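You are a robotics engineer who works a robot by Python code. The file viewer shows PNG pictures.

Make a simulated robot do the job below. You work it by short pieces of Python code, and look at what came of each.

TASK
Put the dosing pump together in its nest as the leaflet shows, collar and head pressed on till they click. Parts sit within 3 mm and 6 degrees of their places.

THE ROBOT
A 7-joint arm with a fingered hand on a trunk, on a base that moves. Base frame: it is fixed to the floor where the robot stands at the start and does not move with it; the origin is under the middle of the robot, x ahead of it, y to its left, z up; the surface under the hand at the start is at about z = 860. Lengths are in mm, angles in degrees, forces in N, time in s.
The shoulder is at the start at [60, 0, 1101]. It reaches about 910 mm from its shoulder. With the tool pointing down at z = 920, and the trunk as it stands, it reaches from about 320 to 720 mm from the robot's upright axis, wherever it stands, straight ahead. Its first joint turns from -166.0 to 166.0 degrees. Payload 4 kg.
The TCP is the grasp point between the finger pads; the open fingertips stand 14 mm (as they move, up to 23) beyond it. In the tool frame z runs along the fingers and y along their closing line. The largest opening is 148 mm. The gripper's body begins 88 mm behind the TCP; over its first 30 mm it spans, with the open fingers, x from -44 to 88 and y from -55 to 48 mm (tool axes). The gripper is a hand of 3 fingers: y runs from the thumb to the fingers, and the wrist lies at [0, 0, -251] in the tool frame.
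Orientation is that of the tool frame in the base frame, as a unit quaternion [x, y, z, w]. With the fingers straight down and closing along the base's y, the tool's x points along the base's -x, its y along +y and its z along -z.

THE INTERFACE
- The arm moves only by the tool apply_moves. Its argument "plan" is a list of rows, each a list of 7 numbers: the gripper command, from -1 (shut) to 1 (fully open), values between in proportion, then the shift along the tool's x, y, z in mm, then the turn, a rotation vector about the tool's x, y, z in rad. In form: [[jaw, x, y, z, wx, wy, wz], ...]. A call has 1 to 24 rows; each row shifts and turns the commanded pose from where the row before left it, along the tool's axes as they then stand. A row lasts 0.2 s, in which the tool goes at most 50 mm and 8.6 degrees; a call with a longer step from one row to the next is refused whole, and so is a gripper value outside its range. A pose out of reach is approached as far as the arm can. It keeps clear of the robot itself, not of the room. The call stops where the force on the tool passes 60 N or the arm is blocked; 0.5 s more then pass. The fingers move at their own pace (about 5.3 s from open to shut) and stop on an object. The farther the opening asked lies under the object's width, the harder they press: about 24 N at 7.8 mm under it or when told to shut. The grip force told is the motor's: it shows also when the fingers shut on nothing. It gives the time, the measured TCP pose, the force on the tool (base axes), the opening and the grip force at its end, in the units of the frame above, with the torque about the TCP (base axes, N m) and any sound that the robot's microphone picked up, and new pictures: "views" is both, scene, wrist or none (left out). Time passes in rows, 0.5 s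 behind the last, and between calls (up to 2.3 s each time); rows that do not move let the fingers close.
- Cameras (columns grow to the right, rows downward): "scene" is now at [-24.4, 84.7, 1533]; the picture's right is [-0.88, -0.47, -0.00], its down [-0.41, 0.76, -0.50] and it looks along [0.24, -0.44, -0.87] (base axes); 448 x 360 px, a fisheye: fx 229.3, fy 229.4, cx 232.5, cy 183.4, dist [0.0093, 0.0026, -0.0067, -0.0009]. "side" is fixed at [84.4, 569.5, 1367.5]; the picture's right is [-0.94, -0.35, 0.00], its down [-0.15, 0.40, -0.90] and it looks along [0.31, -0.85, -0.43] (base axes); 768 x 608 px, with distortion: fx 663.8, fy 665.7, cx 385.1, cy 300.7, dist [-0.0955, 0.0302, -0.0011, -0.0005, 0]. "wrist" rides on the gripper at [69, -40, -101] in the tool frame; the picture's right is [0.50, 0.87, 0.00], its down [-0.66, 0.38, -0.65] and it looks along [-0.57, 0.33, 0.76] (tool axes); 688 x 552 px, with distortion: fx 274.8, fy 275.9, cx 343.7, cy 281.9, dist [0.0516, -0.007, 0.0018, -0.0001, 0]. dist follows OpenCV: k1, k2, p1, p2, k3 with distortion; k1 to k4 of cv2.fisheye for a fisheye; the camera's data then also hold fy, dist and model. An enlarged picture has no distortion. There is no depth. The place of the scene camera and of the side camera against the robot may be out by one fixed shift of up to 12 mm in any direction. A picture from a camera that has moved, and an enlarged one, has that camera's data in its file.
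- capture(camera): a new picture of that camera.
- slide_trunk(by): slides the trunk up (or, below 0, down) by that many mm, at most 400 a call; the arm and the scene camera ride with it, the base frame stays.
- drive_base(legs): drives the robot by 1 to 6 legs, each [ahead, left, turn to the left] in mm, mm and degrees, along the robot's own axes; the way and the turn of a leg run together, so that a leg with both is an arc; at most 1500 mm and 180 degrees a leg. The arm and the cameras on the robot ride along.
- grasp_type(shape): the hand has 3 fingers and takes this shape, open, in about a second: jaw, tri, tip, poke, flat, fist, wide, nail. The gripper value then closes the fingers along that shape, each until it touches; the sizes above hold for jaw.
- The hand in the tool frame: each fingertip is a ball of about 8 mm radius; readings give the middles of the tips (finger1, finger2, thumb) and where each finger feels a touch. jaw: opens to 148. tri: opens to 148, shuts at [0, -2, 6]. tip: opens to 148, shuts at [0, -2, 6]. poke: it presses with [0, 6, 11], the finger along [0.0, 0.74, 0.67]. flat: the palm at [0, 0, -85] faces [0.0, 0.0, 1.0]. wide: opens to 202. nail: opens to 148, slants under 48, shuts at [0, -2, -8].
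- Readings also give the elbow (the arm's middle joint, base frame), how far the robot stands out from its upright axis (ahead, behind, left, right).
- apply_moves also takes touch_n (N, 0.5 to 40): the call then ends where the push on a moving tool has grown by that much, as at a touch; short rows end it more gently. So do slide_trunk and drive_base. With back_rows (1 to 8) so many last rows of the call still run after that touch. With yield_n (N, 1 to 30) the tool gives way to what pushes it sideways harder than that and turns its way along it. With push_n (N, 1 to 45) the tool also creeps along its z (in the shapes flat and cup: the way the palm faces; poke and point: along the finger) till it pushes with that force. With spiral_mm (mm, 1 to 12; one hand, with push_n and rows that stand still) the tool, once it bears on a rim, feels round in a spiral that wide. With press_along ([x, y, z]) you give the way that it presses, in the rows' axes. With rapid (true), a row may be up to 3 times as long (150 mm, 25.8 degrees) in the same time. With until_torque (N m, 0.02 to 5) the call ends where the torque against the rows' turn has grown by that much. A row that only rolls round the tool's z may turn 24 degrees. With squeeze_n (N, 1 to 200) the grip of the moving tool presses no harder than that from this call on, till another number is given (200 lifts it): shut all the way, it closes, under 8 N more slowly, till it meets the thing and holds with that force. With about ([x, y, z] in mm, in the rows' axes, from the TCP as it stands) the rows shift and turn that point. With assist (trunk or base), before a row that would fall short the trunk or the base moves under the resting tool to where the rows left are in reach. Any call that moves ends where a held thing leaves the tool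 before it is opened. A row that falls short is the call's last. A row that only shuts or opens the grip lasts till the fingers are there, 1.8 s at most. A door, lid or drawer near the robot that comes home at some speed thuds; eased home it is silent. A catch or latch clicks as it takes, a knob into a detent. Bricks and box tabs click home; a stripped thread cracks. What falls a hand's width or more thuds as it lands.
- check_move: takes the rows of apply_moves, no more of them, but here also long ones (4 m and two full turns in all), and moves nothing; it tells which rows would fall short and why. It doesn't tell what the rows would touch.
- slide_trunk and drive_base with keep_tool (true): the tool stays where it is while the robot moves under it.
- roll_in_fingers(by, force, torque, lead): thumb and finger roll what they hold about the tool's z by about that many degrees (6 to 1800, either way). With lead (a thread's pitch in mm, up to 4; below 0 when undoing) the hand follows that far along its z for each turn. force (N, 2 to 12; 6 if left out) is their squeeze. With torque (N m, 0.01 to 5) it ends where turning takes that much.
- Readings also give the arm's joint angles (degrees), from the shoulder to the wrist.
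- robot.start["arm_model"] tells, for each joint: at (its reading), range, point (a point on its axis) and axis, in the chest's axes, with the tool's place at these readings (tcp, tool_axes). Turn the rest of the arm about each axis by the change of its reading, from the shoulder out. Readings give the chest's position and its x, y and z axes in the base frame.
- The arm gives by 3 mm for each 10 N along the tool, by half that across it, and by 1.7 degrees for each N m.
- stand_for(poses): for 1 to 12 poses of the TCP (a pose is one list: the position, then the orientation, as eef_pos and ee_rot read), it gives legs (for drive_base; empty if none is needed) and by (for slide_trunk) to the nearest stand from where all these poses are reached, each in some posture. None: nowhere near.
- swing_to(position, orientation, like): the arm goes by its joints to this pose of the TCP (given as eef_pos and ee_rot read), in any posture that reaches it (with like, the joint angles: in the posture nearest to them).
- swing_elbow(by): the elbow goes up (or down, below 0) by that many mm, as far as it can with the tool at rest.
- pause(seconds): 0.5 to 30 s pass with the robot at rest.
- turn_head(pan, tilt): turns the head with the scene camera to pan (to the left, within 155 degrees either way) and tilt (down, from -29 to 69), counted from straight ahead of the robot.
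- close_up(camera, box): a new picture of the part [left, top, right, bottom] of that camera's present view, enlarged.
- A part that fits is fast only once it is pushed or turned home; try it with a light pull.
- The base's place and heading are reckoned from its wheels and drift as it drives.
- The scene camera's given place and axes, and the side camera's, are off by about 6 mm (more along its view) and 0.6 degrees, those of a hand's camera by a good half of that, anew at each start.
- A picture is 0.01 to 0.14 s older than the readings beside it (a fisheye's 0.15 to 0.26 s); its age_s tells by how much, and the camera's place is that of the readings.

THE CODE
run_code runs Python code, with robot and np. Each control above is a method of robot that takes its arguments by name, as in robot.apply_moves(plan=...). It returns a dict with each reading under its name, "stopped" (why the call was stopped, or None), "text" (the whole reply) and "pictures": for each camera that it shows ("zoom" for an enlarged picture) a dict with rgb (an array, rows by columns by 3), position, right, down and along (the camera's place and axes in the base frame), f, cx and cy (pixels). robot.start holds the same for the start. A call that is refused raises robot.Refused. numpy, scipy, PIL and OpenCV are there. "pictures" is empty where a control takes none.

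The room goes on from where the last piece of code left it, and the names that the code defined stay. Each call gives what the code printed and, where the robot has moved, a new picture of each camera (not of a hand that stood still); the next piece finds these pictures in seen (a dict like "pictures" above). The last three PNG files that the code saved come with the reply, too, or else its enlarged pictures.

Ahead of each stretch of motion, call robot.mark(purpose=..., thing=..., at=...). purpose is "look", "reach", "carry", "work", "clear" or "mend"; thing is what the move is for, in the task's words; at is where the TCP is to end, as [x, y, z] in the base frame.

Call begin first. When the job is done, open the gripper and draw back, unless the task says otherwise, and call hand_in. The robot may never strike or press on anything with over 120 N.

Request:
begin()

```text
The code runs in /workdir/runs/start0.
clock: 0.0
eef_pos: [163.8, -278.7, 1152.1]
ee_rot: [0.0, 1.0, 0.001, 0.001]
contact_force: [-0.7, 0.3, 0.4]
wrist_torque: [-0.02, -0.02, -0.02]
gripper_width: 147.9
gripper_force: 0.0
shape: jaw
fingertips: [[71.0, 41.3, 6.1], [-70.7, 40.8, 6.4], [0.2, -82.3, 6.3]]
joint angles: [-20.8, -37.3, -58.7, 113.5, -31.2, 88.3, -120.8]
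elbow: [-104.7, -94.1, 1383.9]
trunk travel left (down, up): [-536.0, 54.0]
robot x, y, heading: [3.4, 2.6, -0.3]
stands out: [261.0, 285.0, 300.0, 369.0]
chest position: [-0.8, -0.4, 1100.8]
chest axes: [[1.0, 0.0, 0.0001], [0.0, 1.0, 0.0], [-0.0001, 0.0, 1.0]]
head pan, tilt: [-61.7, 60.2]
at 0 s; pictures: scene, wrist, side
```

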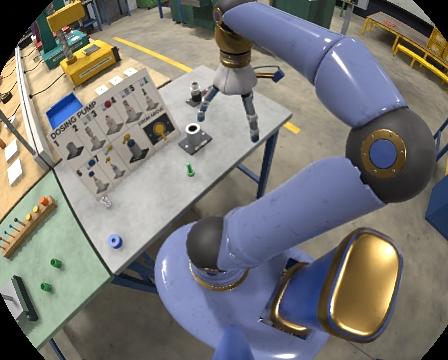

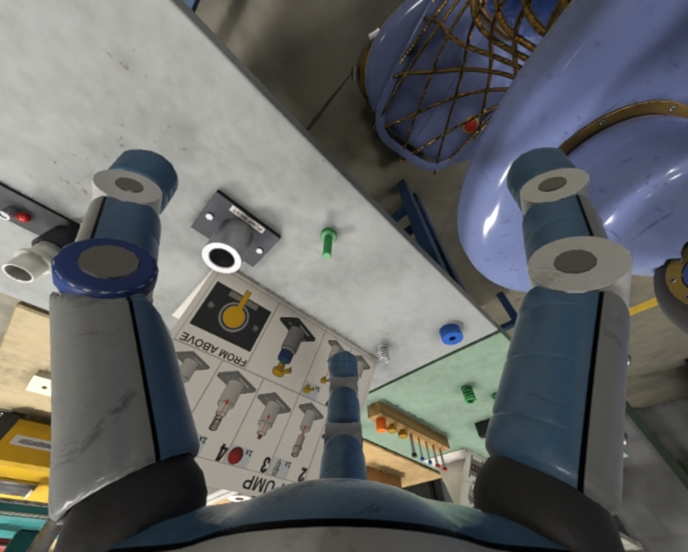

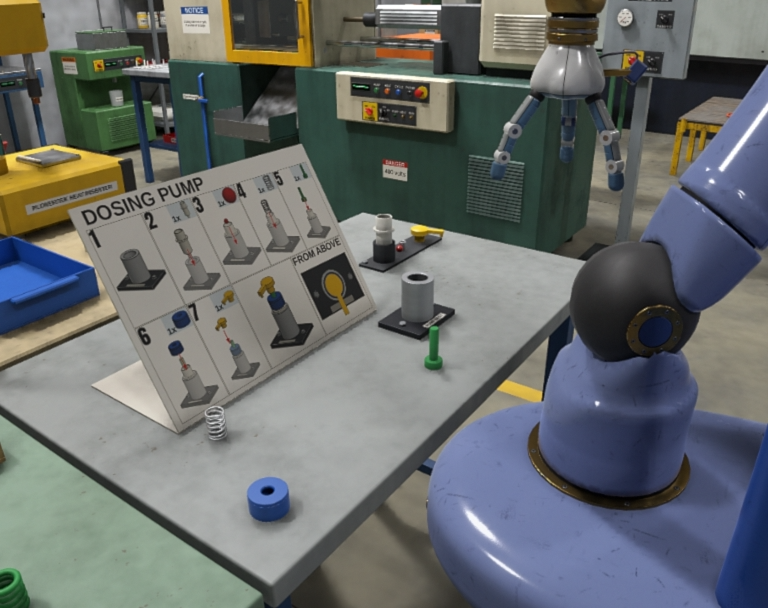

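```python
from PIL import Image
import cv2
print(robot.start.keys())
for k,v in robot.start['pictures'].items():
    print(k,{a:(b if a!='rgb' else b.shape) for a,b in v.items()})
print(robot.start['arm_model'])
def cu(cam,box,name):
    r=robot.close_up(camera=cam,box=box)
    p=r['pictures']['zoom']
    Image.fromarray(p['rgb']).save(name)
    return p
z1=cu('side',[60,130,230,300],'a.png')
z2=cu('side',[190,130,360,300],'b.png')
z3=cu('side',[220,220,390,390],'c.png')
print({a:(b if a!='rgb' else b.shape) for a,b in z1.items()})
```

```text
dict_keys(['stopped', 'text', 'clock', 'eef_pos', 'ee_rot', 'contact_force', 'wrist_torque', 'gripper_width', 'gripper_force', 'shape', 'fingertips', 'joint angles', 'elbow', 'trunk travel left (down, up)', 'robot x, y, heading', 'stands out', 'chest position', 'chest axes', 'head pan, tilt', 'pictures', 'arm_model'])
scene {'position': array([ -24.4,   84.7, 1533. ]), 'right': array([-8.802e-01, -4.746e-01, -1.000e-04]), 'down': array([-0.4118,  0.7637, -0.4971]), 'along': array([ 0.236 , -0.4375, -0.8677]), 'f': 229.3, 'cx': 232.5, 'cy': 183.4, 'fy': 229.4, 'dist': array([ 0.0093,  0.0026, -0.0067, -0.0009]), 'model': 'fisheye', 'age_s': 0.227, 'rgb': (360, 448, 3)}
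wrist {'position': array([  94.6, -317.8, 1253.6]), 'right': array([-0.4991,  0.8665, -0.0009]), 'down': array([0.6551, 0.378 , 0.6541]), 'along': array([ 0.5672,  0.326 , -0.7564]), 'f': 274.8, 'cx': 343.7, 'cy': 281.9, 'fy': 275.9, 'dist': array([ 0.0516, -0.007 ,  0.0018, -0.0001,  0.    ]), 'model': 'radial', 'age_s': 0.031, 'rgb': (552, 688, 3)}
side {'position': array([  84.4,  569.5, 1367.5]), 'right': array([-0.9381, -0.3462,  0.    ]), 'down': array([-0.1488,  0.403 , -0.903 ]), 'along': array([ 0.3127, -0.8472, -0.4296]), 'f': 663.8, 'cx': 385.1, 'cy': 300.7, 'fy': 665.7, 'dist': array([-0.0955,  0.0302, -0.0011, -0.0005,  0.    ]), 'model': 'radial', 'age_s': 0.018, 'rgb': (608, 768, 3)}
{'at': [-20.84, -37.27, -58.71, 113.51, -31.18, 88.33, -120.78], 'range': [[-164.0, 164.0], [-84.0, 118.0], [-147.0, 147.0], [2.0, 147.0], [-164.0, 164.0], [-115.0, 115.0], [-172.0, 172.0]], 'point': [[60.1, 0.0, -161.7], [60.1, 0.0, 0.2], [2.9, -21.7, 80.6], [-105.2, -96.3, 279.5], [-25.2, -165.9, 307.8], [163.6, -278.4, 301.4], [163.6, -278.4, 231.4]], 'axis': [[-0.0001, 0.0, -1.0], [-0.3557, 0.9346, 0.0], [-0.5659, -0.2154, 0.7958], [0.4508, 0.7273, 0.5175], [0.8587, -0.5116, -0.0291], [0.5118, 0.8591, 0.0], [0.0, 0.0, -1.0]], 'slides': [False, False, False, False, False, False, False], 'tcp': [163.6, -278.4, 50.7], 'tool_axes': [[-1.0, 0.0001, 0.0], [0.0001, 1.0, 0.0], [0.0, 0.0, -1.0]]}
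{'position': array([  84.4,  569.5, 1367.5]), 'right': array([-0.9381, -0.3462,  0.    ]), 'down': array([-0.1488,  0.403 , -0.903 ]), 'along': array([ 0.3127, -0.8472, -0.4296]), 'f': 2318.2, 'cx': 1239.2, 'cy': 609.7, 'age_s': 0.018, 'rgb': (608, 768, 3)}
at 0 s; pictures: a.png, b.png, c.png
```

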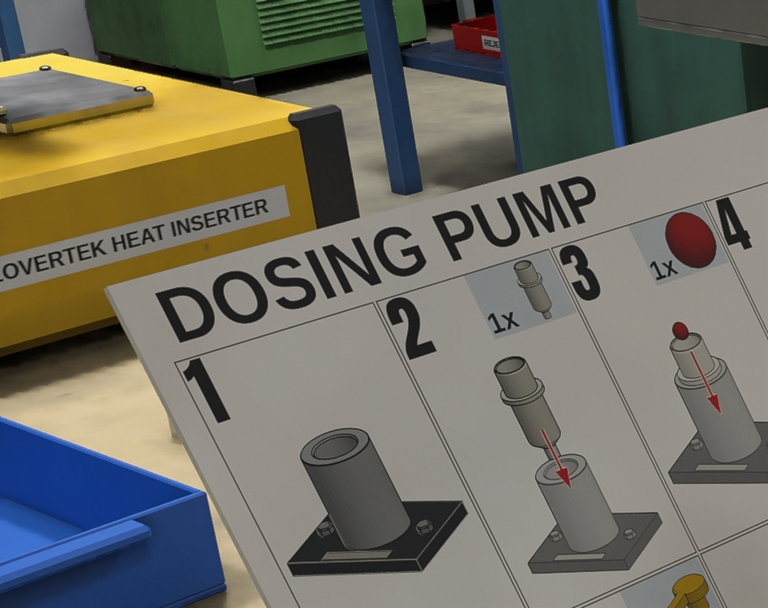

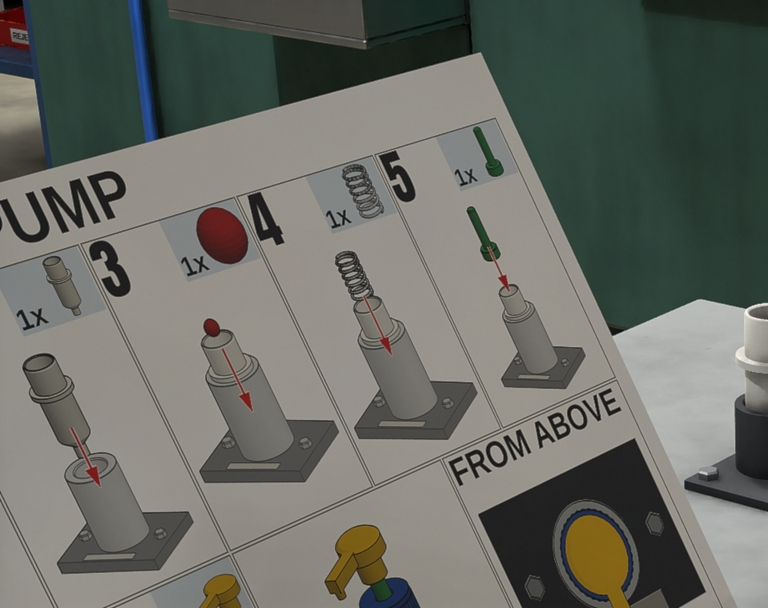

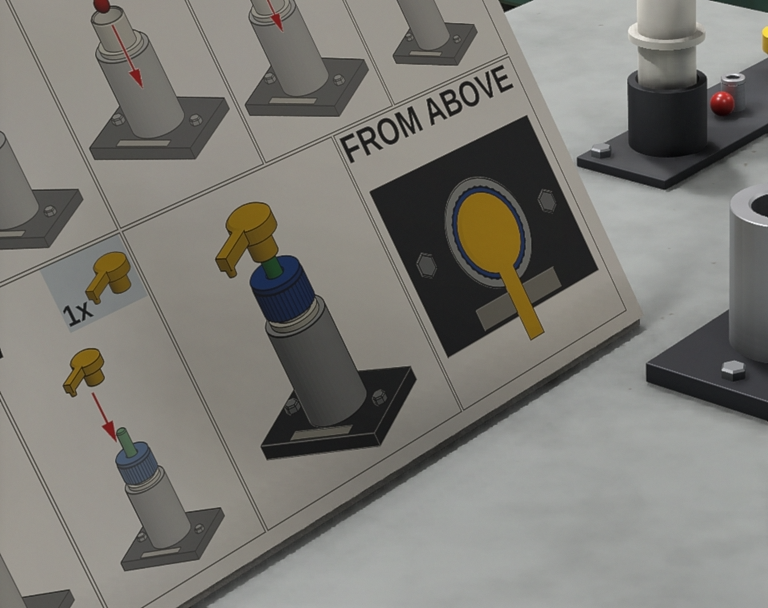

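```python
z4=cu('side',[350,195,460,282],'a.png')
z5=cu('side',[365,260,485,380],'b.png')
z6=cu('side',[120,290,300,540],'c.png')
```

```text
at 0 s; pictures: a.png, b.png, c.png
```

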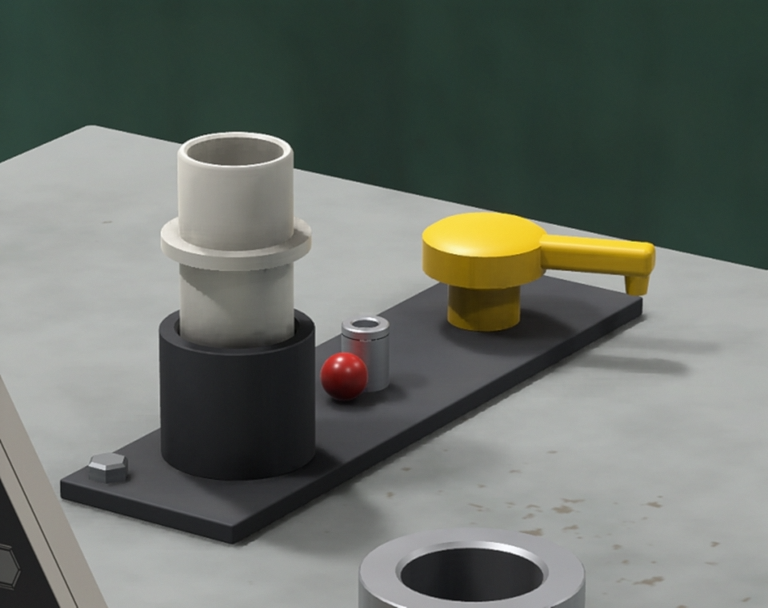

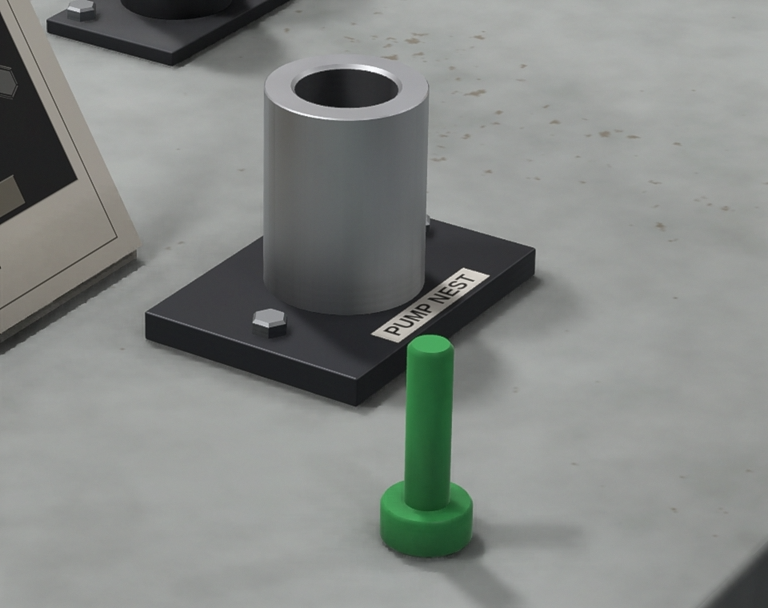

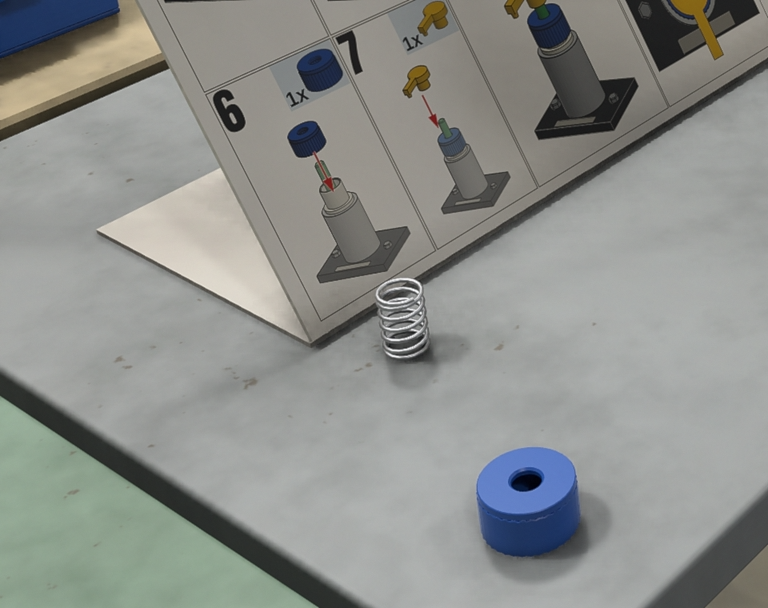

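```python
w1=cu('wrist',[170,160,360,312],'a.png')
w2=cu('wrist',[0,170,130,300],'b.png')
s1=cu('scene',[150,60,250,190],'c.png')
```

```text
at 0 s; pictures: a.png, b.png, c.png
```

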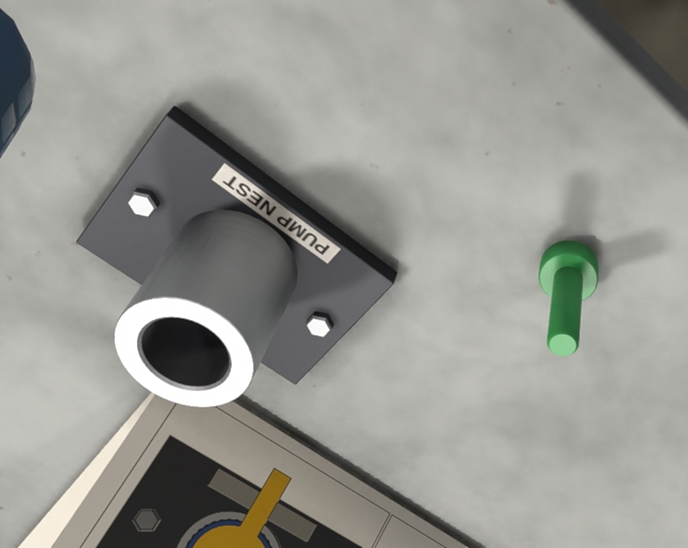

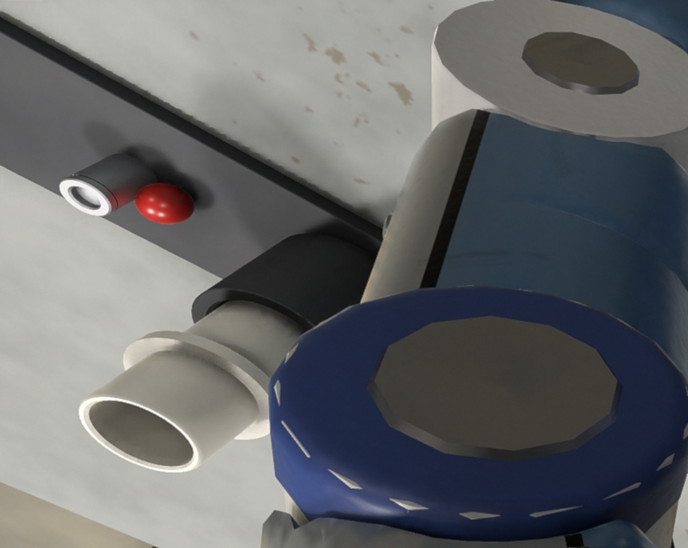

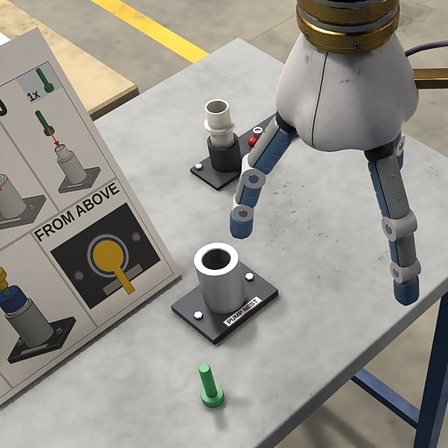

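```python
from scipy.spatial.transform import Rotation as R
np.set_printoptions(precision=1,suppress=True,linewidth=150)
def ray(p,u,v):
    f=p['f'];fy=p.get('fy',f)
    if 'dist' in p and p.get('dist') is not None:
        K=np.array([[f,0,p['cx']],[0,fy,p['cy']],[0,0,1]])
        pt=np.array([[[u,v]]],float)
        if p['model']=='fisheye': x,y=cv2.fisheye.undistortPoints(pt,K,np.array(p['dist']))[0,0]
        else: x,y=cv2.undistortPoints(pt,K,np.array(p['dist']))[0,0]
    else:
        x=(u-p['cx'])/f;y=(v-p['cy'])/fy
    d=x*np.array(p['right'])+y*np.array(p['down'])+np.array(p['along'])
    return np.array(p['position'],float),d/np.linalg.norm(d)
def proj(p,X):
    X=np.atleast_2d(np.array(X,float))-p['position']
    c=np.stack([X@p['right'],X@p['down'],X@p['along']],1)
    f=p['f'];fy=p.get('fy',f)
    if 'dist' in p and p.get('dist') is not None:
        K=np.array([[f,0,p['cx']],[0,fy,p['cy']],[0,0,1]])
        if p['model']=='fisheye': o=cv2.fisheye.projectPoints(c[None],np.zeros(3),np.zeros(3),K,np.array(p['dist']))[0]
        else: o=cv2.projectPoints(c,np.zeros(3),np.zeros(3),K,np.array(p['dist']))[0]
        return o.reshape(-1,2)
    return np.stack([p['cx']+f*c[:,0]/c[:,2],p['cy']+fy*c[:,1]/c[:,2]],1)
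def onz(p,u,v,z):
    o,d=ray(p,u,v);return o+d*(z-o[2])/d[2]
def tri(*obs):
    A=np.zeros((3,3));b=np.zeros(3);rs=[]
    for p,u,v in obs:
        o,d=ray(p,u,v);M=np.eye(3)-np.outer(d,d);A+=M;b+=M@o;rs.append((o,M))
    X=np.linalg.solve(A,b)
    return X,np.array([np.linalg.norm(M@(X-o)) for o,M in rs])
print('nest top',tri((z5,346,87),(w1,184,352),(s1,216,259)))
print('nest top ws',tri((z5,346,87),(w1,184,352)))
print('bolt L',tri((z5,269,316),(w1,319,326),(s1,198,314)))
print('bolt R',tri((w1,141.5,204),(s1,249.5,276)))
print('piston top',tri((z5,430,344),(w1,563,345),(s1,205,368)))
print('corner',tri((z5,356,379),(w1,395,280),(s1,218,339)))
print('corner2',tri((z5,535,248),(w1,170,113),(s1,279,289)))
print('corner3',tri((z5,146,314),(w1,297,384),(s1,172,306)))
print('body top',tri((z4,236,149),(w2,139,434),(s1,218,106)))
print('ball',tri((z4,344,376),(w2,164,203),(s1,252,141)))
print('post',tri((z4,365,323),(w2,85,196),(s1,258,130)))
print('head',onz(z4,484,318,866))
print('spring',onz(z6,405,348,860),'collar',onz(z6,530,523,860))
S0=robot.start['pictures']
for uv in [(272,590),(580,262),(360,213),(0,375)]: print(onz(S0['side'],*uv,860))
for uv in [(178,431),(377,312),(92,386)]: print('leaf',onz(S0['side'],*uv,860))
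print('leaf top',tri((S0['side'],69,211),(S0['scene'],38,126)),tri((S0['side'],302,144),(S0['scene'],146,66)))
```

```text
nest top (array([ 367.6, -347.4,  948.2]), array([3.9, 3.5, 6.6]))
nest top ws (array([ 368.6, -350.8,  950.1]), array([1., 1.]))
bolt L (array([ 378.4, -306.3,  886.6]), array([3.4, 3.4, 6.2]))
bolt R (array([ 363.5, -392.1,  873.5]), array([3.8, 3.8]))
piston top (array([ 303.1, -221.6,  932.1]), array([3.7, 3.7, 6.6]))
corner (array([ 341.9, -287.1,  881.4]), array([3.8, 2.8, 6.5]))
corner2 (array([ 314.3, -387.7,  883.9]), array([3.1, 3. , 5.8]))
corner3 (array([ 418.1, -304.6,  881.3]), array([3.2, 3.7, 6.6]))
body top (array([ 500.7, -557.4,  968.7]), array([4.4, 2.6, 5.5]))
ball (array([ 485.6, -603. ,  889.5]), array([3. , 3. , 5.2]))
post (array([ 482.9, -615.7,  901. ]), array([3.9, 3. , 5.7]))
head [ 484.7 -730.7  866. ]
spring [515.7  11.1 860. ] collar [390.6 101.7 860. ]
[334.7 198.  860. ]
[ 143.  -741.7  860. ]
[ 685.7 -880.8  860. ]
[898.8   5.5 860. ]
leaf [567.6  21.1 860. ]
leaf [ 451.3 -384.2  860. ]
leaf [747.3 -22.1 860. ]
leaf top (array([ 703.7,    4.1, 1148.2]), array([19.2, 19.2])) (array([ 580.4, -391.4, 1134.5]), array([3.1, 3.1]))
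at 0 s; pictures: none, as the robot has not moved
```

```python
def toolR(r): return R.from_quat(r['ee_rot']).as_matrix()
def tips(r): return np.array(r['eef_pos'])+np.array(r['fingertips'])@toolR(r).T
def draw(p,pts,name,rad=None,col=(255,0,0)):
    im=p['rgb'].copy()
    for X in np.atleast_2d(pts):
        u,v=proj(p,X)[0]
        if abs(u)>5000 or abs(v)>5000: continue
        cv2.drawMarker(im,(int(round(u)),int(round(v))),col,cv2.MARKER_CROSS,7,1)
        if rad:
            rr=p['f']*rad/((X-p['position'])@p['along'])
            cv2.circle(im,(int(u*16),int(v*16)),int(rr*16),col,1,cv2.LINE_AA,4)
    Image.fromarray(im).save(name)
h1=cu('side',[480,80,640,205],'a.png')
draw(h1,tips(robot.start),'a.png',8)
h2=cu('scene',[185,80,270,150],'b.png')
draw(h2,tips(robot.start),'b.png',8)
draw(S0['wrist'],tips(robot.start),'c.png',8)
print(robot.start['eef_pos'],robot.start['ee_rot'])
```

```text
[163.8, -278.7, 1152.1] [0.0, 1.0, 0.001, 0.001]
at 0 s; pictures: a.png, b.png, c.png
```

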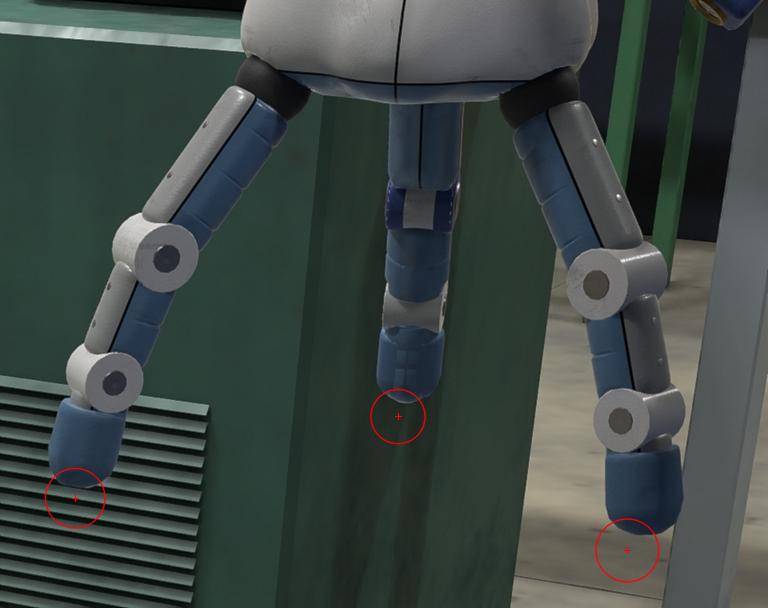

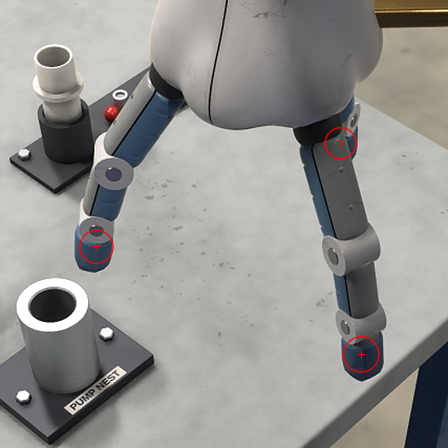

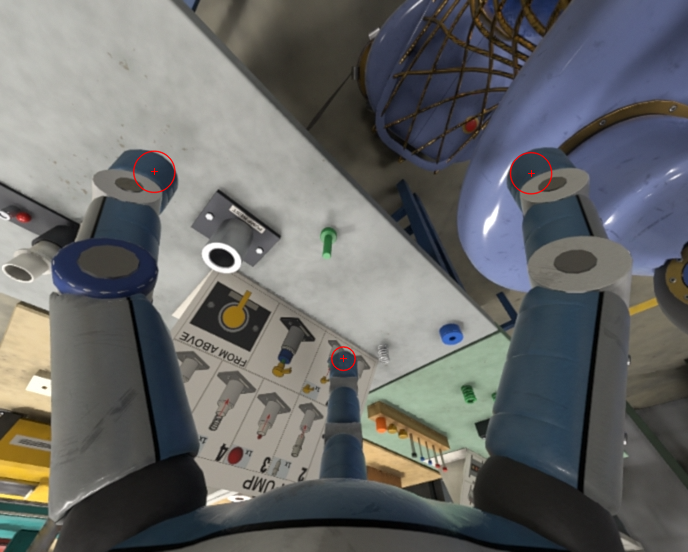

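```python
a=cu('scene',[90,100,400,350],'a.png')
b=cu('side',[380,230,768,608],'b.png')
c=cu('wrist',[280,0,688,380],'c.png')
q=[0,1,0,0]
print(robot.stand_for(poses=[[368,-350,1060]+q,[368,-350,950]+q,[500,-557,1030]+q,[485,-603,875]+q,[485,-730,885]+q,[515,11,885]+q,[390,102,875]+q,[303,-222,905]+q]))
```

```text
{'stopped': None, 'text': 'legs: [[225.0, -375.0, 0.0]]\nby: -200.0', 'legs': [[225.0, -375.0, 0.0]], 'by': -200.0, 'pictures': {}}
at 0 s; pictures: scene, wrist, side, a.png, b.png, c.png
```

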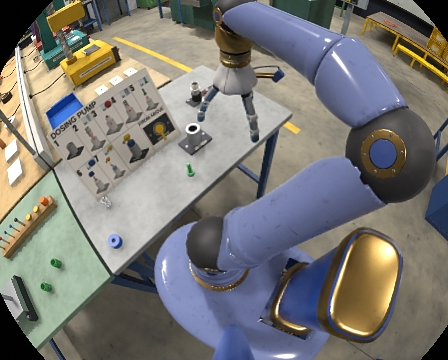

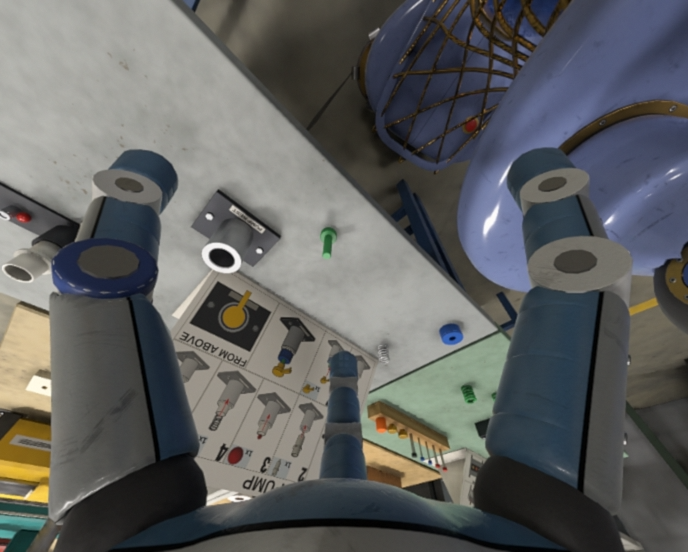

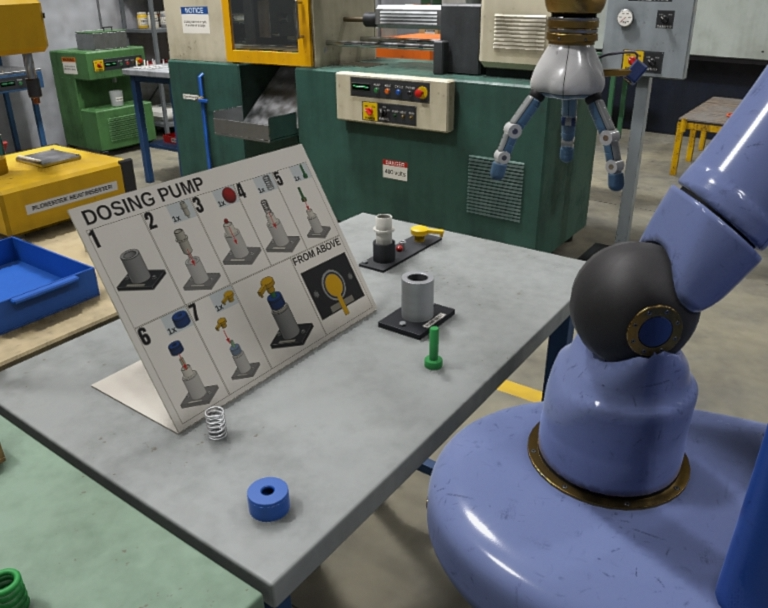

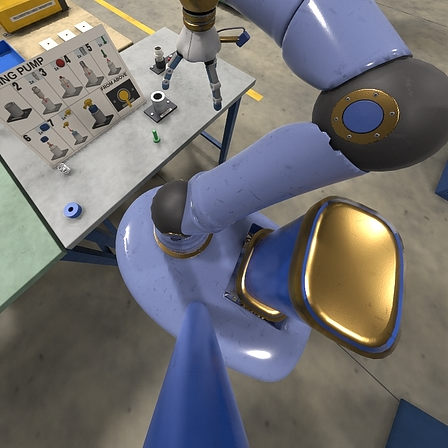

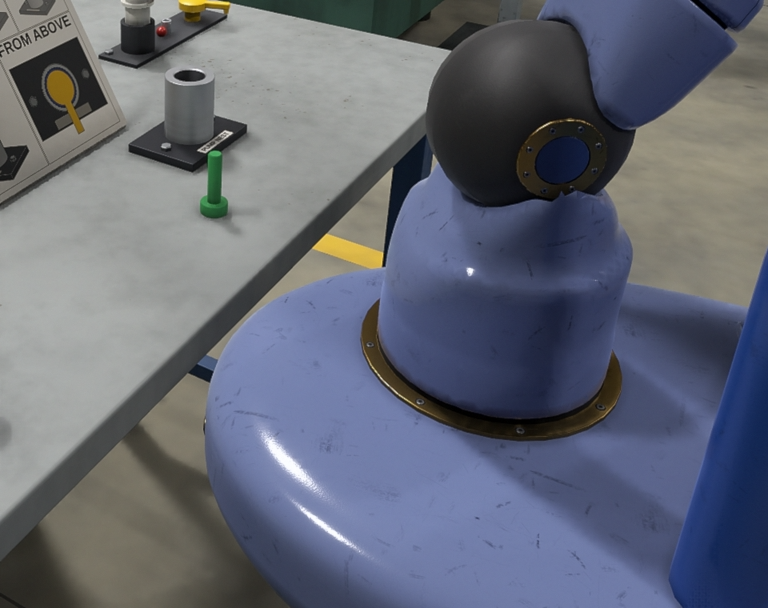

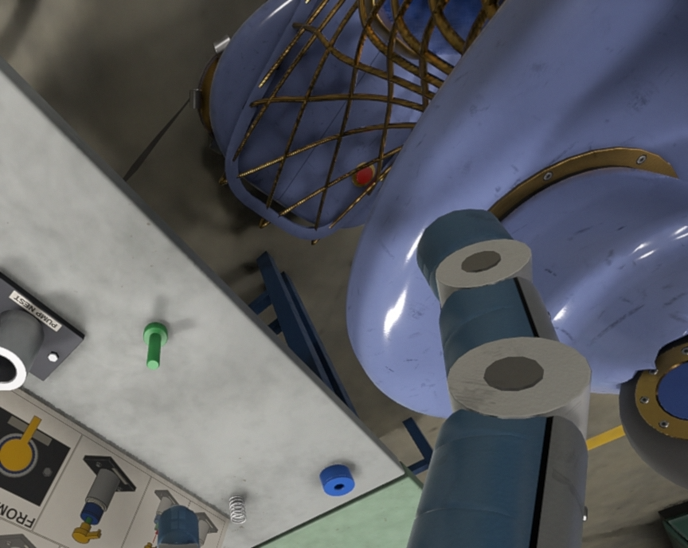

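```python
W=S0['wrist']
E=np.array([onz(W,*uv,860) for uv in [(178,0),(303,133),(400,232),(497,333)]]);print(E)
d=E[-1]-E[0];d/=np.linalg.norm(d);n=np.array([d[1],-d[0],0]);print(d*100,np.degrees(np.arctan2(n[1],n[0])),E@n)
print('nest plate', [onz(w1,*uv,872) for uv in [(395,280),(170,113),(297,384),(77,242)]])
print('piston base',onz(w1,568,272,870),'collar',onz(c,338,485,887) if 0 else '')
AM=robot.start['arm_model']
q0=np.array(AM['at']);PT=np.array(AM['point']);AX=np.array(AM['axis']);RG=np.array(AM['range'])
def fk(q,full=False):
    Rm=np.eye(3);t=np.zeros(3);pts=[]
    for i in range(7):
        pts.append(Rm@PT[i]+t)
        Ri=R.from_rotvec(AX[i]/np.linalg.norm(AX[i])*np.radians(q[i]-q0[i])).as_matrix()
        t=t+Rm@(PT[i]-Ri@PT[i]);Rm=Rm@Ri
    p=Rm@np.array(AM['tcp'])+t;Rt=Rm@np.array(AM['tool_axes']).T
    return (p,Rt,np.array(pts)) if full else (p,Rt)
from scipy.optimize import least_squares
def Rdown(yaw): return R.from_euler('z',yaw,degrees=True).as_matrix()@np.diag([-1.,1,-1])
def ik(p,Rt,base=(0,0,0),cz=1101,qi=None):
    Rb=R.from_euler('z',base[2],degrees=True).as_matrix()
    pc=Rb.T@(np.array(p,float)-[base[0],base[1],cz]);Rc=Rb.T@Rt
    qi=q0 if qi is None else np.array(qi)
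    qi=np.clip(qi,RG[:,0]+.1,RG[:,1]-.1)
    def f(q):
        a,b=fk(q);return np.r_[a-pc,300*R.from_matrix(b@Rc.T).as_rotvec(),0.01*(q-qi)]
    s=least_squares(f,qi,bounds=(RG[:,0],RG[:,1]))
    return s.x,np.linalg.norm(s.fun[:6])
T={'nest':[368,-350,1000],'nestH':[368,-350,1090],'body':[500,-557,950],'bodyH':[500,-557,1060],'ball':[485,-603,878],'head':[485,-730,885],'spring':[515,11,890],'collar':[390,102,878],'piston':[303,-222,910]}
for tt in [-250,-320,-400]:
    b=(0.2*tt,0.98*tt,-11.5);print(tt,b)
    for k,p in T.items():
        q,e=ik(p,Rdown(0),b);print('  ',k,q,round(e,1))
```

```text
[[ 155.4 -470.1  860. ]
 [ 198.2 -318.6  860. ]
 [ 250.8 -122.1  860. ]
 [ 348.9  218.8  860. ]]
[27.  96.3  0. ] -15.689187622448063 [276.8 277.  274.5 276.8]
nest plate [array([ 351. , -287.9,  872. ]), array([ 323.3, -392.8,  872. ]), array([ 429.4, -307.2,  872. ]), array([ 401.5, -413.7,  872. ])]
piston base [ 310.1 -222.8  870. ] collar 
-250 (-50.0, -245.0, -11.5)
   nest [ -29.    12.5  -35.6  118.6    9.2   51.6 -113.2] 0.0
   nestH [ -35.     5.   -40.2  109.3    3.5   66.9 -108. ] 0.0
   body [   8.4   47.7  -20.6   69.5   16.6   65.6 -131.1] 0.0
   bodyH [   7.9   43.3  -24.3   58.1   16.6   81.6 -130.1] 0.0
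   ball [  15.4   55.4  -16.8   67.6   16.    59.3 -135. ] 0.0
   head [  32.1   80.9  -11.4   12.7   11.3   85.8 -136.1] 6.2
   spring [-49.5  51.5 -17.4  73.   16.   57.8 -71.8] 0.0
   collar [-66.7  45.1 -17.6  88.4  16.4  49.1 -58.3] 0.0
   piston [-43.4  13.  -26.9 138.6  11.6  30.3 -94.5] 0.0
-320 (-64.0, -313.6, -11.5)
   nest [ -37.1   12.6  -32.7  118.     8.6   51.7 -101.9] 0.0
   nestH [-41.4   5.3 -35.8 108.7   3.4  67.  -97.1] 0.0
   body [   0.2   44.2  -21.3   76.2   16.6   62.6 -125.1] 0.0
   bodyH [  -1.1   39.1  -25.6   65.8   16.2   78.4 -124.1] 0.0
   ball [   7.6   51.   -17.2   76.4   16.3   55.  -129.7] 0.0
   head [  22.    65.2  -16.    45.8   15.4   70.5 -135.6] 0.0
   spring [-51.7  60.7 -16.5  54.2  15.6  66.9 -64.3] 0.0
   collar [-68.1  54.2 -16.8  69.9  16.1  58.1 -52. ] 0.0
   piston [-51.8  16.5 -23.8 133.   12.3  32.4 -83.1] 0.0
-400 (-80.0, -392.0, -11.5)
   nest [-44.6  15.3 -28.8 114.1   9.2  52.8 -90.5] 0.0
   nestH [-47.5   8.6 -31.1 104.9   4.8  67.8 -86.6] 0.0
   body [  -8.8   42.2  -21.6   80.1   16.4   60.8 -117.2] 0.0
   bodyH [ -10.5   36.7  -26.    70.1   15.6   76.6 -116.1] 0.0
   ball [  -1.3   48.1  -17.5   82.5   16.5   52.  -122.5] 0.0
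   head [  12.8   57.3  -16.8   62.1   15.9   62.6 -131.1] 0.0
   spring [-50.   80.5  -6.7  12.7   6.7  85.5 -53. ] 11.6
   collar [-66.8  71.5 -15.5  34.   15.1  75.7 -43.6] 0.0
   piston [-59.4  22.2 -21.4 123.6  13.4  36.4 -72.8] 0.0
at 0 s; pictures: none, as the robot has not moved
```

```python
src=np.float32([[370,191],[527,115],[598,269],[449,357]])
dst=np.float32([[150,150],[590,150],[590,478],[150,478]])
H=cv2.getPerspectiveTransform(src,dst)
Image.fromarray(cv2.warpPerspective(z3['rgb'],H,(760,620),flags=cv2.INTER_CUBIC)).save('a.png')
z7=cu('side',[385,228,420,262],'b.png')
z8=cu('side',[180,395,250,450],'c.png')
```

```text
at 0 s; pictures: a.png, b.png, c.png
```

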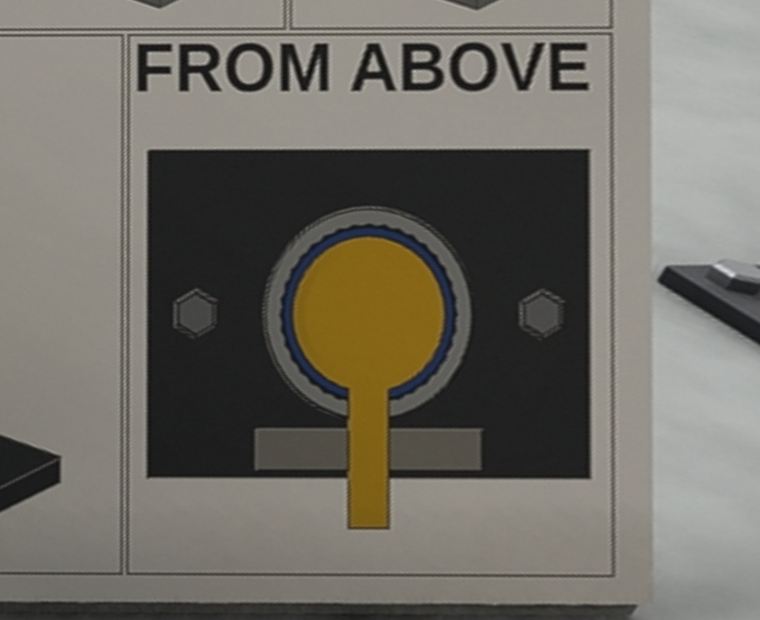

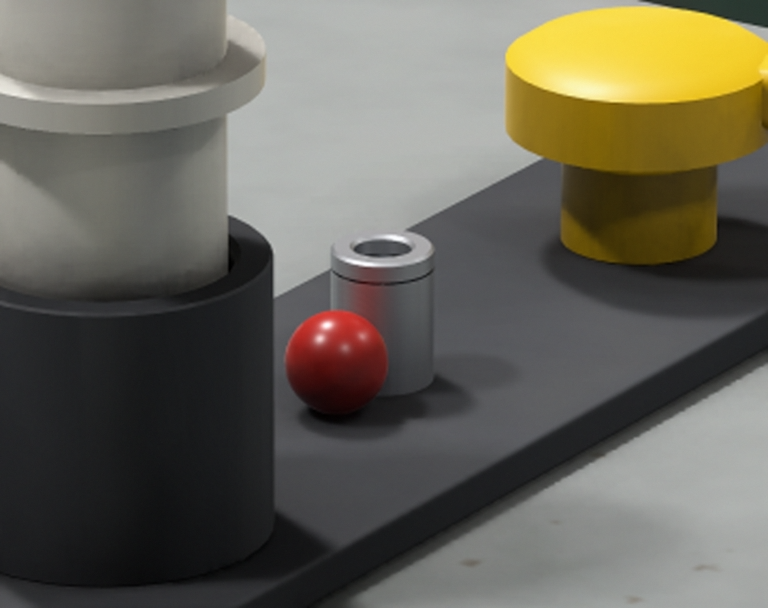

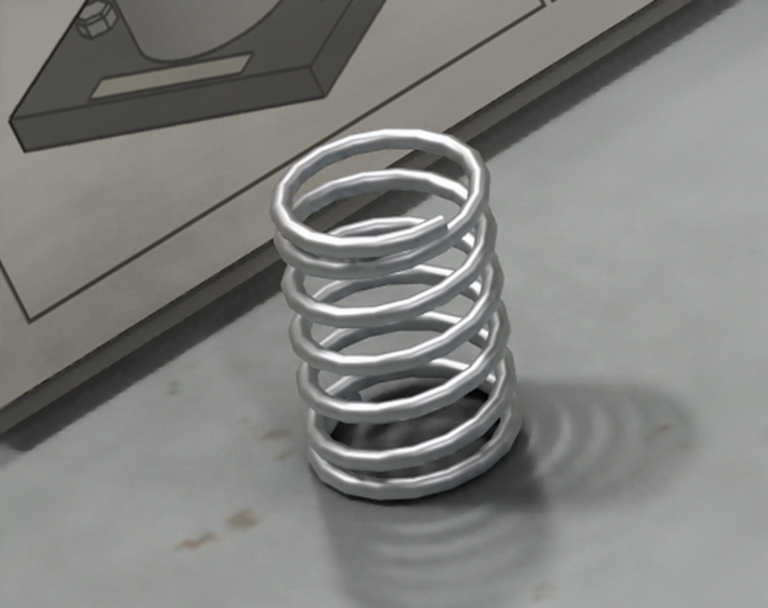

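```python
def cuat(cam,X,half_mm,name=None,pic=None):
    if pic is None: pic=robot.capture(camera=cam)['pictures'][cam]
    X=np.array(X,float)
    pc=cal(pic,cam)
    u,v=proj(pc,X)[0]
    dist=np.linalg.norm(X-pc['position'])
    h=pic['f']*half_mm/dist
    Hh,Ww=pic['rgb'].shape[:2]
    hx=h*Ww/Hh if cam!='scene' else h
    box=[max(0,u-hx),max(0,v-h),min(Ww,u+hx),min(Hh,v+h)]
    p=robot.close_up(camera=cam,box=[int(round(x)) for x in box])['pictures']['zoom']
    p['cam']=cam;p['camR']=np.stack([pic['right'],pic['down'],pic['along']],1)
    if name: Image.fromarray(p['rgb']).save(name)
    return p
CAL={'side':np.zeros(6),'scene':np.zeros(6),'wrist':np.zeros(6)}
def cal(p,cam=None,c=None):
    cam=cam or p['cam']
    c=CAL[cam] if c is None else c
    M=np.stack([p['right'],p['down'],p['along']],1)
    M0=p.get('camR',M)
    dR=R.from_rotvec(M0@np.radians(c[3:6])).as_matrix()
    M2=dR@M
    o=dict(p);o['position']=np.array(p['position'])+M0@c[:3]
    o['right'],o['down'],o['along']=M2.T
    return o
for p in (w1,w2,s1,z4,z5): print(p['along'],p['f'],p['cx'],p['cy'])
w3=cu('wrist',[360,300,480,380],'a.png')
s2=cu('scene',[85,185,145,285],'b.png')
z9=cu('side',[190,460,350,608],'c.png')
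```

```text
[ 0.6  0.3 -0.8] 1000.9 624.4 438.7
[ 0.6  0.3 -0.8] 1198.3 1487.5 472.3
[ 0.2 -0.4 -0.9] 684.3 337.9 427.3
[ 0.3 -0.8 -0.4] 4617.8 244.9 736.4
[ 0.3 -0.8 -0.4] 3360.6 181.1 205.7
at 0 s; pictures: a.png, b.png, c.png
```

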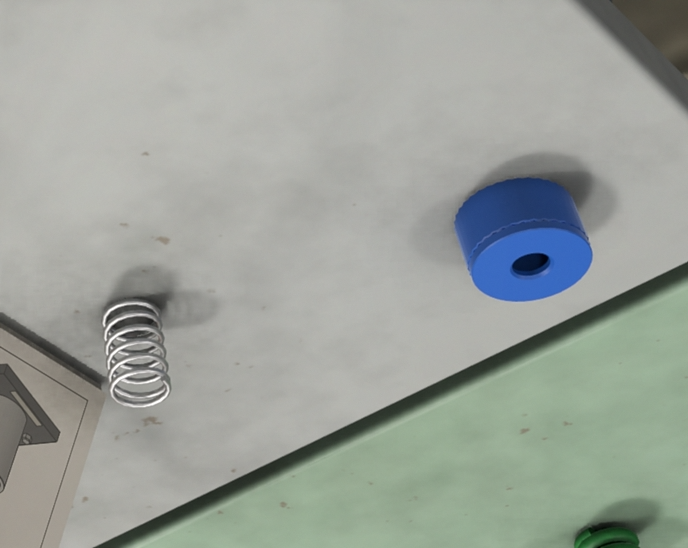

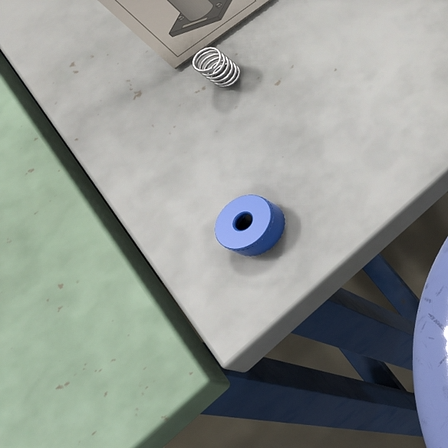

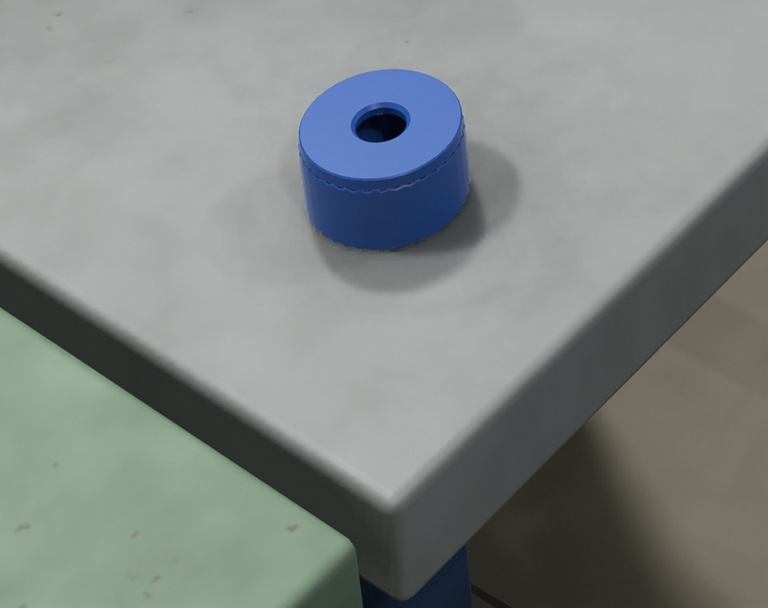

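```python
for p in (z1,z2,z3,z4,z5,z6,z7,z8,z9,h1,S0['side']): p['cam']='side'
for p in (w1,w2,w3,S0['wrist']): p['cam']='wrist'
for p in (s1,s2,h2,S0['scene']): p['cam']='scene'
OBS0={'nest':[(z5,346,87),(w1,184,351),(s1,216,259)],
'boltL':[(z5,269,316),(w1,319,326),(s1,198,314)],
'boltR':[(w1,141.5,204),(s1,249.5,276)],
'piston':[(z5,430,344),(w1,563,345),(s1,205,368)],
'c1':[(z5,356,379),(w1,395,280),(s1,218,339)],
'c2':[(z5,535,248),(w1,170,113),(s1,279,289)],
'c3':[(z5,146,314),(w1,297,384),(s1,172,306)],
'body':[(z4,236,149),(w2,139,434),(s1,218,106)],
'ball':[(z4,344,376),(w2,164,203),(s1,252,141)],
'post':[(z4,365,323),(w2,85,196),(s1,258,130)],
'collar':[(z9,381,122),(w3,531,265),(s2,242.5,221)],
'spring':[(z8,380,190),(w3,141,390),(s2,207,60)],
'speck':[(w3,163,240),(z8,243,519),(s2,172,70)][:0],
}
del OBS0['speck']
tp=tips(robot.start)
FIX=[(tp[0],(h1,642,499),4),(tp[1],(h1,85,456),4),(tp[2],(h1,408,372),4),(tp[0],(h2,363,362),3),(tp[1],(h2,93,254),3)]
names=list(OBS0)
def ba0():
    x0=np.r_[np.zeros(18),np.concatenate([tri(*OBS0[k])[0] for k in names])]
    def f(x):
        C={'side':x[0:6],'scene':x[6:12],'wrist':x[12:18]}
        r=[x[0:3]/8,x[3:6]/.5,x[6:9]/8,x[9:12]/.5,x[12:15]/2.5,x[15:18]/.3]
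        for i,k in enumerate(names):
            X=x[18+3*i:21+3*i]
            for p,u,v in OBS0[k]:
                r.append((proj(cal(p,c=C[p['cam']]),X)[0]-[u,v])/(1.0 if p['f']<5000 else 3))
        for X,(p,u,v),s in FIX: r.append((proj(cal(p,c=C[p['cam']]),X)[0]-[u,v])/s)
        return np.concatenate(r)
    s=least_squares(f,x0);return s
s=ba0();x=s.x
np.set_printoptions(precision=2)
print(x[:18].reshape(3,6),np.sqrt(np.mean(s.fun**2)))
P0={k:x[18+3*i:21+3*i] for i,k in enumerate(names)}
for k in P0: print(k,P0[k])
CAL={'side':x[0:6],'scene':x[6:12],'wrist':x[12:18]}
def zat(p,u,v,xy):
    o,d=ray(p,u,v);t=((np.array(xy[:2])-o[:2])@d[:2])/(d[:2]@d[:2]);return o+t*d
print('table z',zat(cal(z5),356,406,P0['c1']))
zt=P0['ball'][2]-7.5
hb=onz(cal(z7),639,238,zt);print('head base',hb,'top rim',zat(cal(z7),640,62,hb))
W=cal(S0['wrist'])
E=np.array([onz(W,*uv,860) for uv in [(178,0),(303,133),(400,232),(497,333)]]);print(E)
d=E[-1]-E[0];d/=np.linalg.norm(d);n=np.array([d[1],-d[0],0]);print(d*100,np.degrees(np.arctan2(n[1],n[0])),E@n)
def width(p,X,du): 
    p=cal(p);return du*((X-p['position'])@p['along'])/p['f']
print('body d',width(z4,P0['body'],115),'flange',width(z4,P0['body']-[0,0,28],151),'ball',width(z7,P0['ball'],102),'post',width(z7,P0['post'],104),'head',width(z7,hb+[0,0,25],268),'nest',width(z5,P0['nest'],165),width(z5,P0['nest'],103),width(z5,P0['nest'],113))
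```

```text
[[-1.06  8.3   2.09 -0.09 -0.17  0.49]
 [ 1.76 -3.14  4.75  0.13 -0.31  0.29]
 [-2.29 -1.72  2.18  0.27  0.08  0.11]] 0.6213948592587218
nest [ 374.19 -353.92  937.31]
boltL [ 385.09 -311.5   875.3 ]
boltR [ 364.56 -394.86  873.16]
piston [ 308.6  -224.94  922.16]
c1 [ 349.52 -290.58  869.87]
c2 [ 321.2  -394.63  870.55]
c3 [ 425.67 -309.66  870.15]
body [ 510.79 -568.77  956.9 ]
ball [ 496.2  -617.03  874.56]
post [ 494.18 -630.48  886.21]
collar [389.03 113.15 885.02]
spring [511.01  24.26 896.27]
table z [ 349.83 -290.48  860.69]
head base [ 477.67 -694.09  867.06] top rim [ 477.87 -694.03  893.16]
[[ 154.05 -471.08  860.  ]
 [ 196.54 -320.7   860.  ]
 [ 248.68 -126.11  860.  ]
 [ 345.71  210.73  860.  ]]
[27.06 96.27  0.  ] -15.701161834057318 [275.78 275.99 273.52 275.78]
body d 31.670818500333738 flange 41.97981072230384 ball 13.71671106154035 post 14.045181467451016 head 37.428757276341976 nest 51.8209485902677 32.34883457453074 35.48949812545606
at 0 s; pictures: none, as the robot has not moved
```

```python
robot.mark(purpose='reach',thing='pump body',at=[511,-569,947])
r=robot.drive_base(legs=[[-94,-306,0]]);print(r['text'])
r=robot.turn_head(pan=-14,tilt=50);print(r['text'])
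last=r
```

```text
clock: 2.7
eef_pos: [64.1, -584.7, 1151.5]
ee_rot: [0.003, 1.0, 0.001, 0.0]
contact_force: [0.2, -0.4, -0.4]
wrist_torque: [0.02, -0.03, 0.04]
gripper_width: 147.9
gripper_force: 0.1
shape: jaw
fingertips: [[71.0, 41.3, 6.1], [-70.7, 40.8, 6.4], [0.2, -82.3, 6.3]]
joint angles: [-20.9, -37.3, -58.7, 113.5, -31.2, 88.3, -120.8]
elbow: [-204.0, -404.1, 1381.8]
trunk travel left (down, up): [-536.0, 54.0]
robot x, y, heading: [-95.1, -301.5, -0.3]
stands out: [261.0, 326.0, 313.0, 370.0]
chest position: [-97.1, -305.9, 1100.9]
chest axes: [[1.0, -0.0063, 0.0002], [0.0063, 1.0, 0.0005], [-0.0002, -0.0005, 1.0]]
head pan, tilt: [-61.7, 60.2]
clock: 4.2
eef_pos: [63.7, -583.7, 1152.1]
ee_rot: [0.003, 1.0, 0.0, 0.0]
contact_force: [-0.5, -0.3, 0.1]
wrist_torque: [0.01, -0.03, 0.02]
gripper_width: 147.9
gripper_force: 0.0
shape: jaw
fingertips: [[71.0, 41.3, 6.1], [-70.7, 40.8, 6.4], [0.2, -82.3, 6.3]]
joint angles: [-20.8, -37.3, -58.7, 113.5, -31.2, 88.3, -120.8]
elbow: [-204.1, -400.2, 1379.3]
trunk travel left (down, up): [-536.0, 54.0]
robot x, y, heading: [-94.9, -301.1, -0.3]
stands out: [261.0, 326.0, 321.0, 369.0]
chest position: [-97.6, -304.8, 1100.6]
chest axes: [[1.0, -0.0063, 0.0001], [0.0063, 1.0, 0.0], [-0.0001, 0.0, 1.0]]
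head pan, tilt: [-14.0, 50.0]
at 4 s; pictures: scene, wrist, side
```

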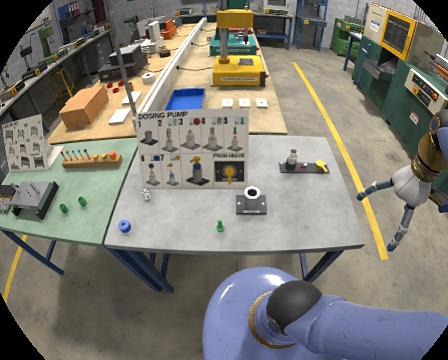

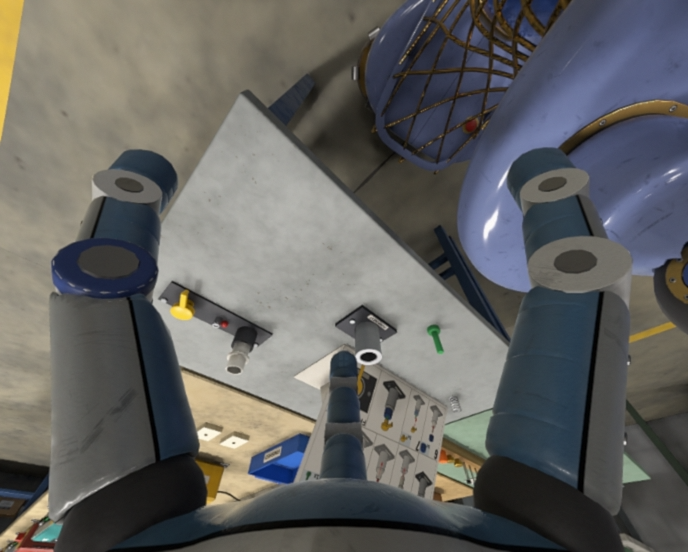

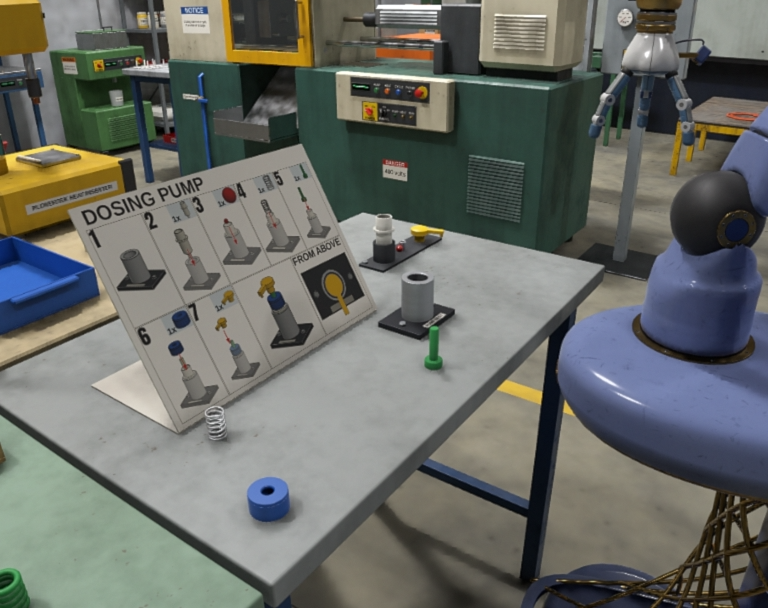

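```python
print(seen['side']['position'],seen['side']['along'],seen['scene']['position'])
w4=cuat('wrist',[490,-635,900],95,'a.png')
w5=cuat('wrist',[345,-300,900],85,'b.png')
s3=cuat('scene',[490,-635,900],120,'c.png')
```

```text
[  84.4  569.5 1367.5] [ 0.31 -0.85 -0.43] [ -70.8 -175.1 1547.6]
at 4 s; pictures: a.png, b.png, c.png
```

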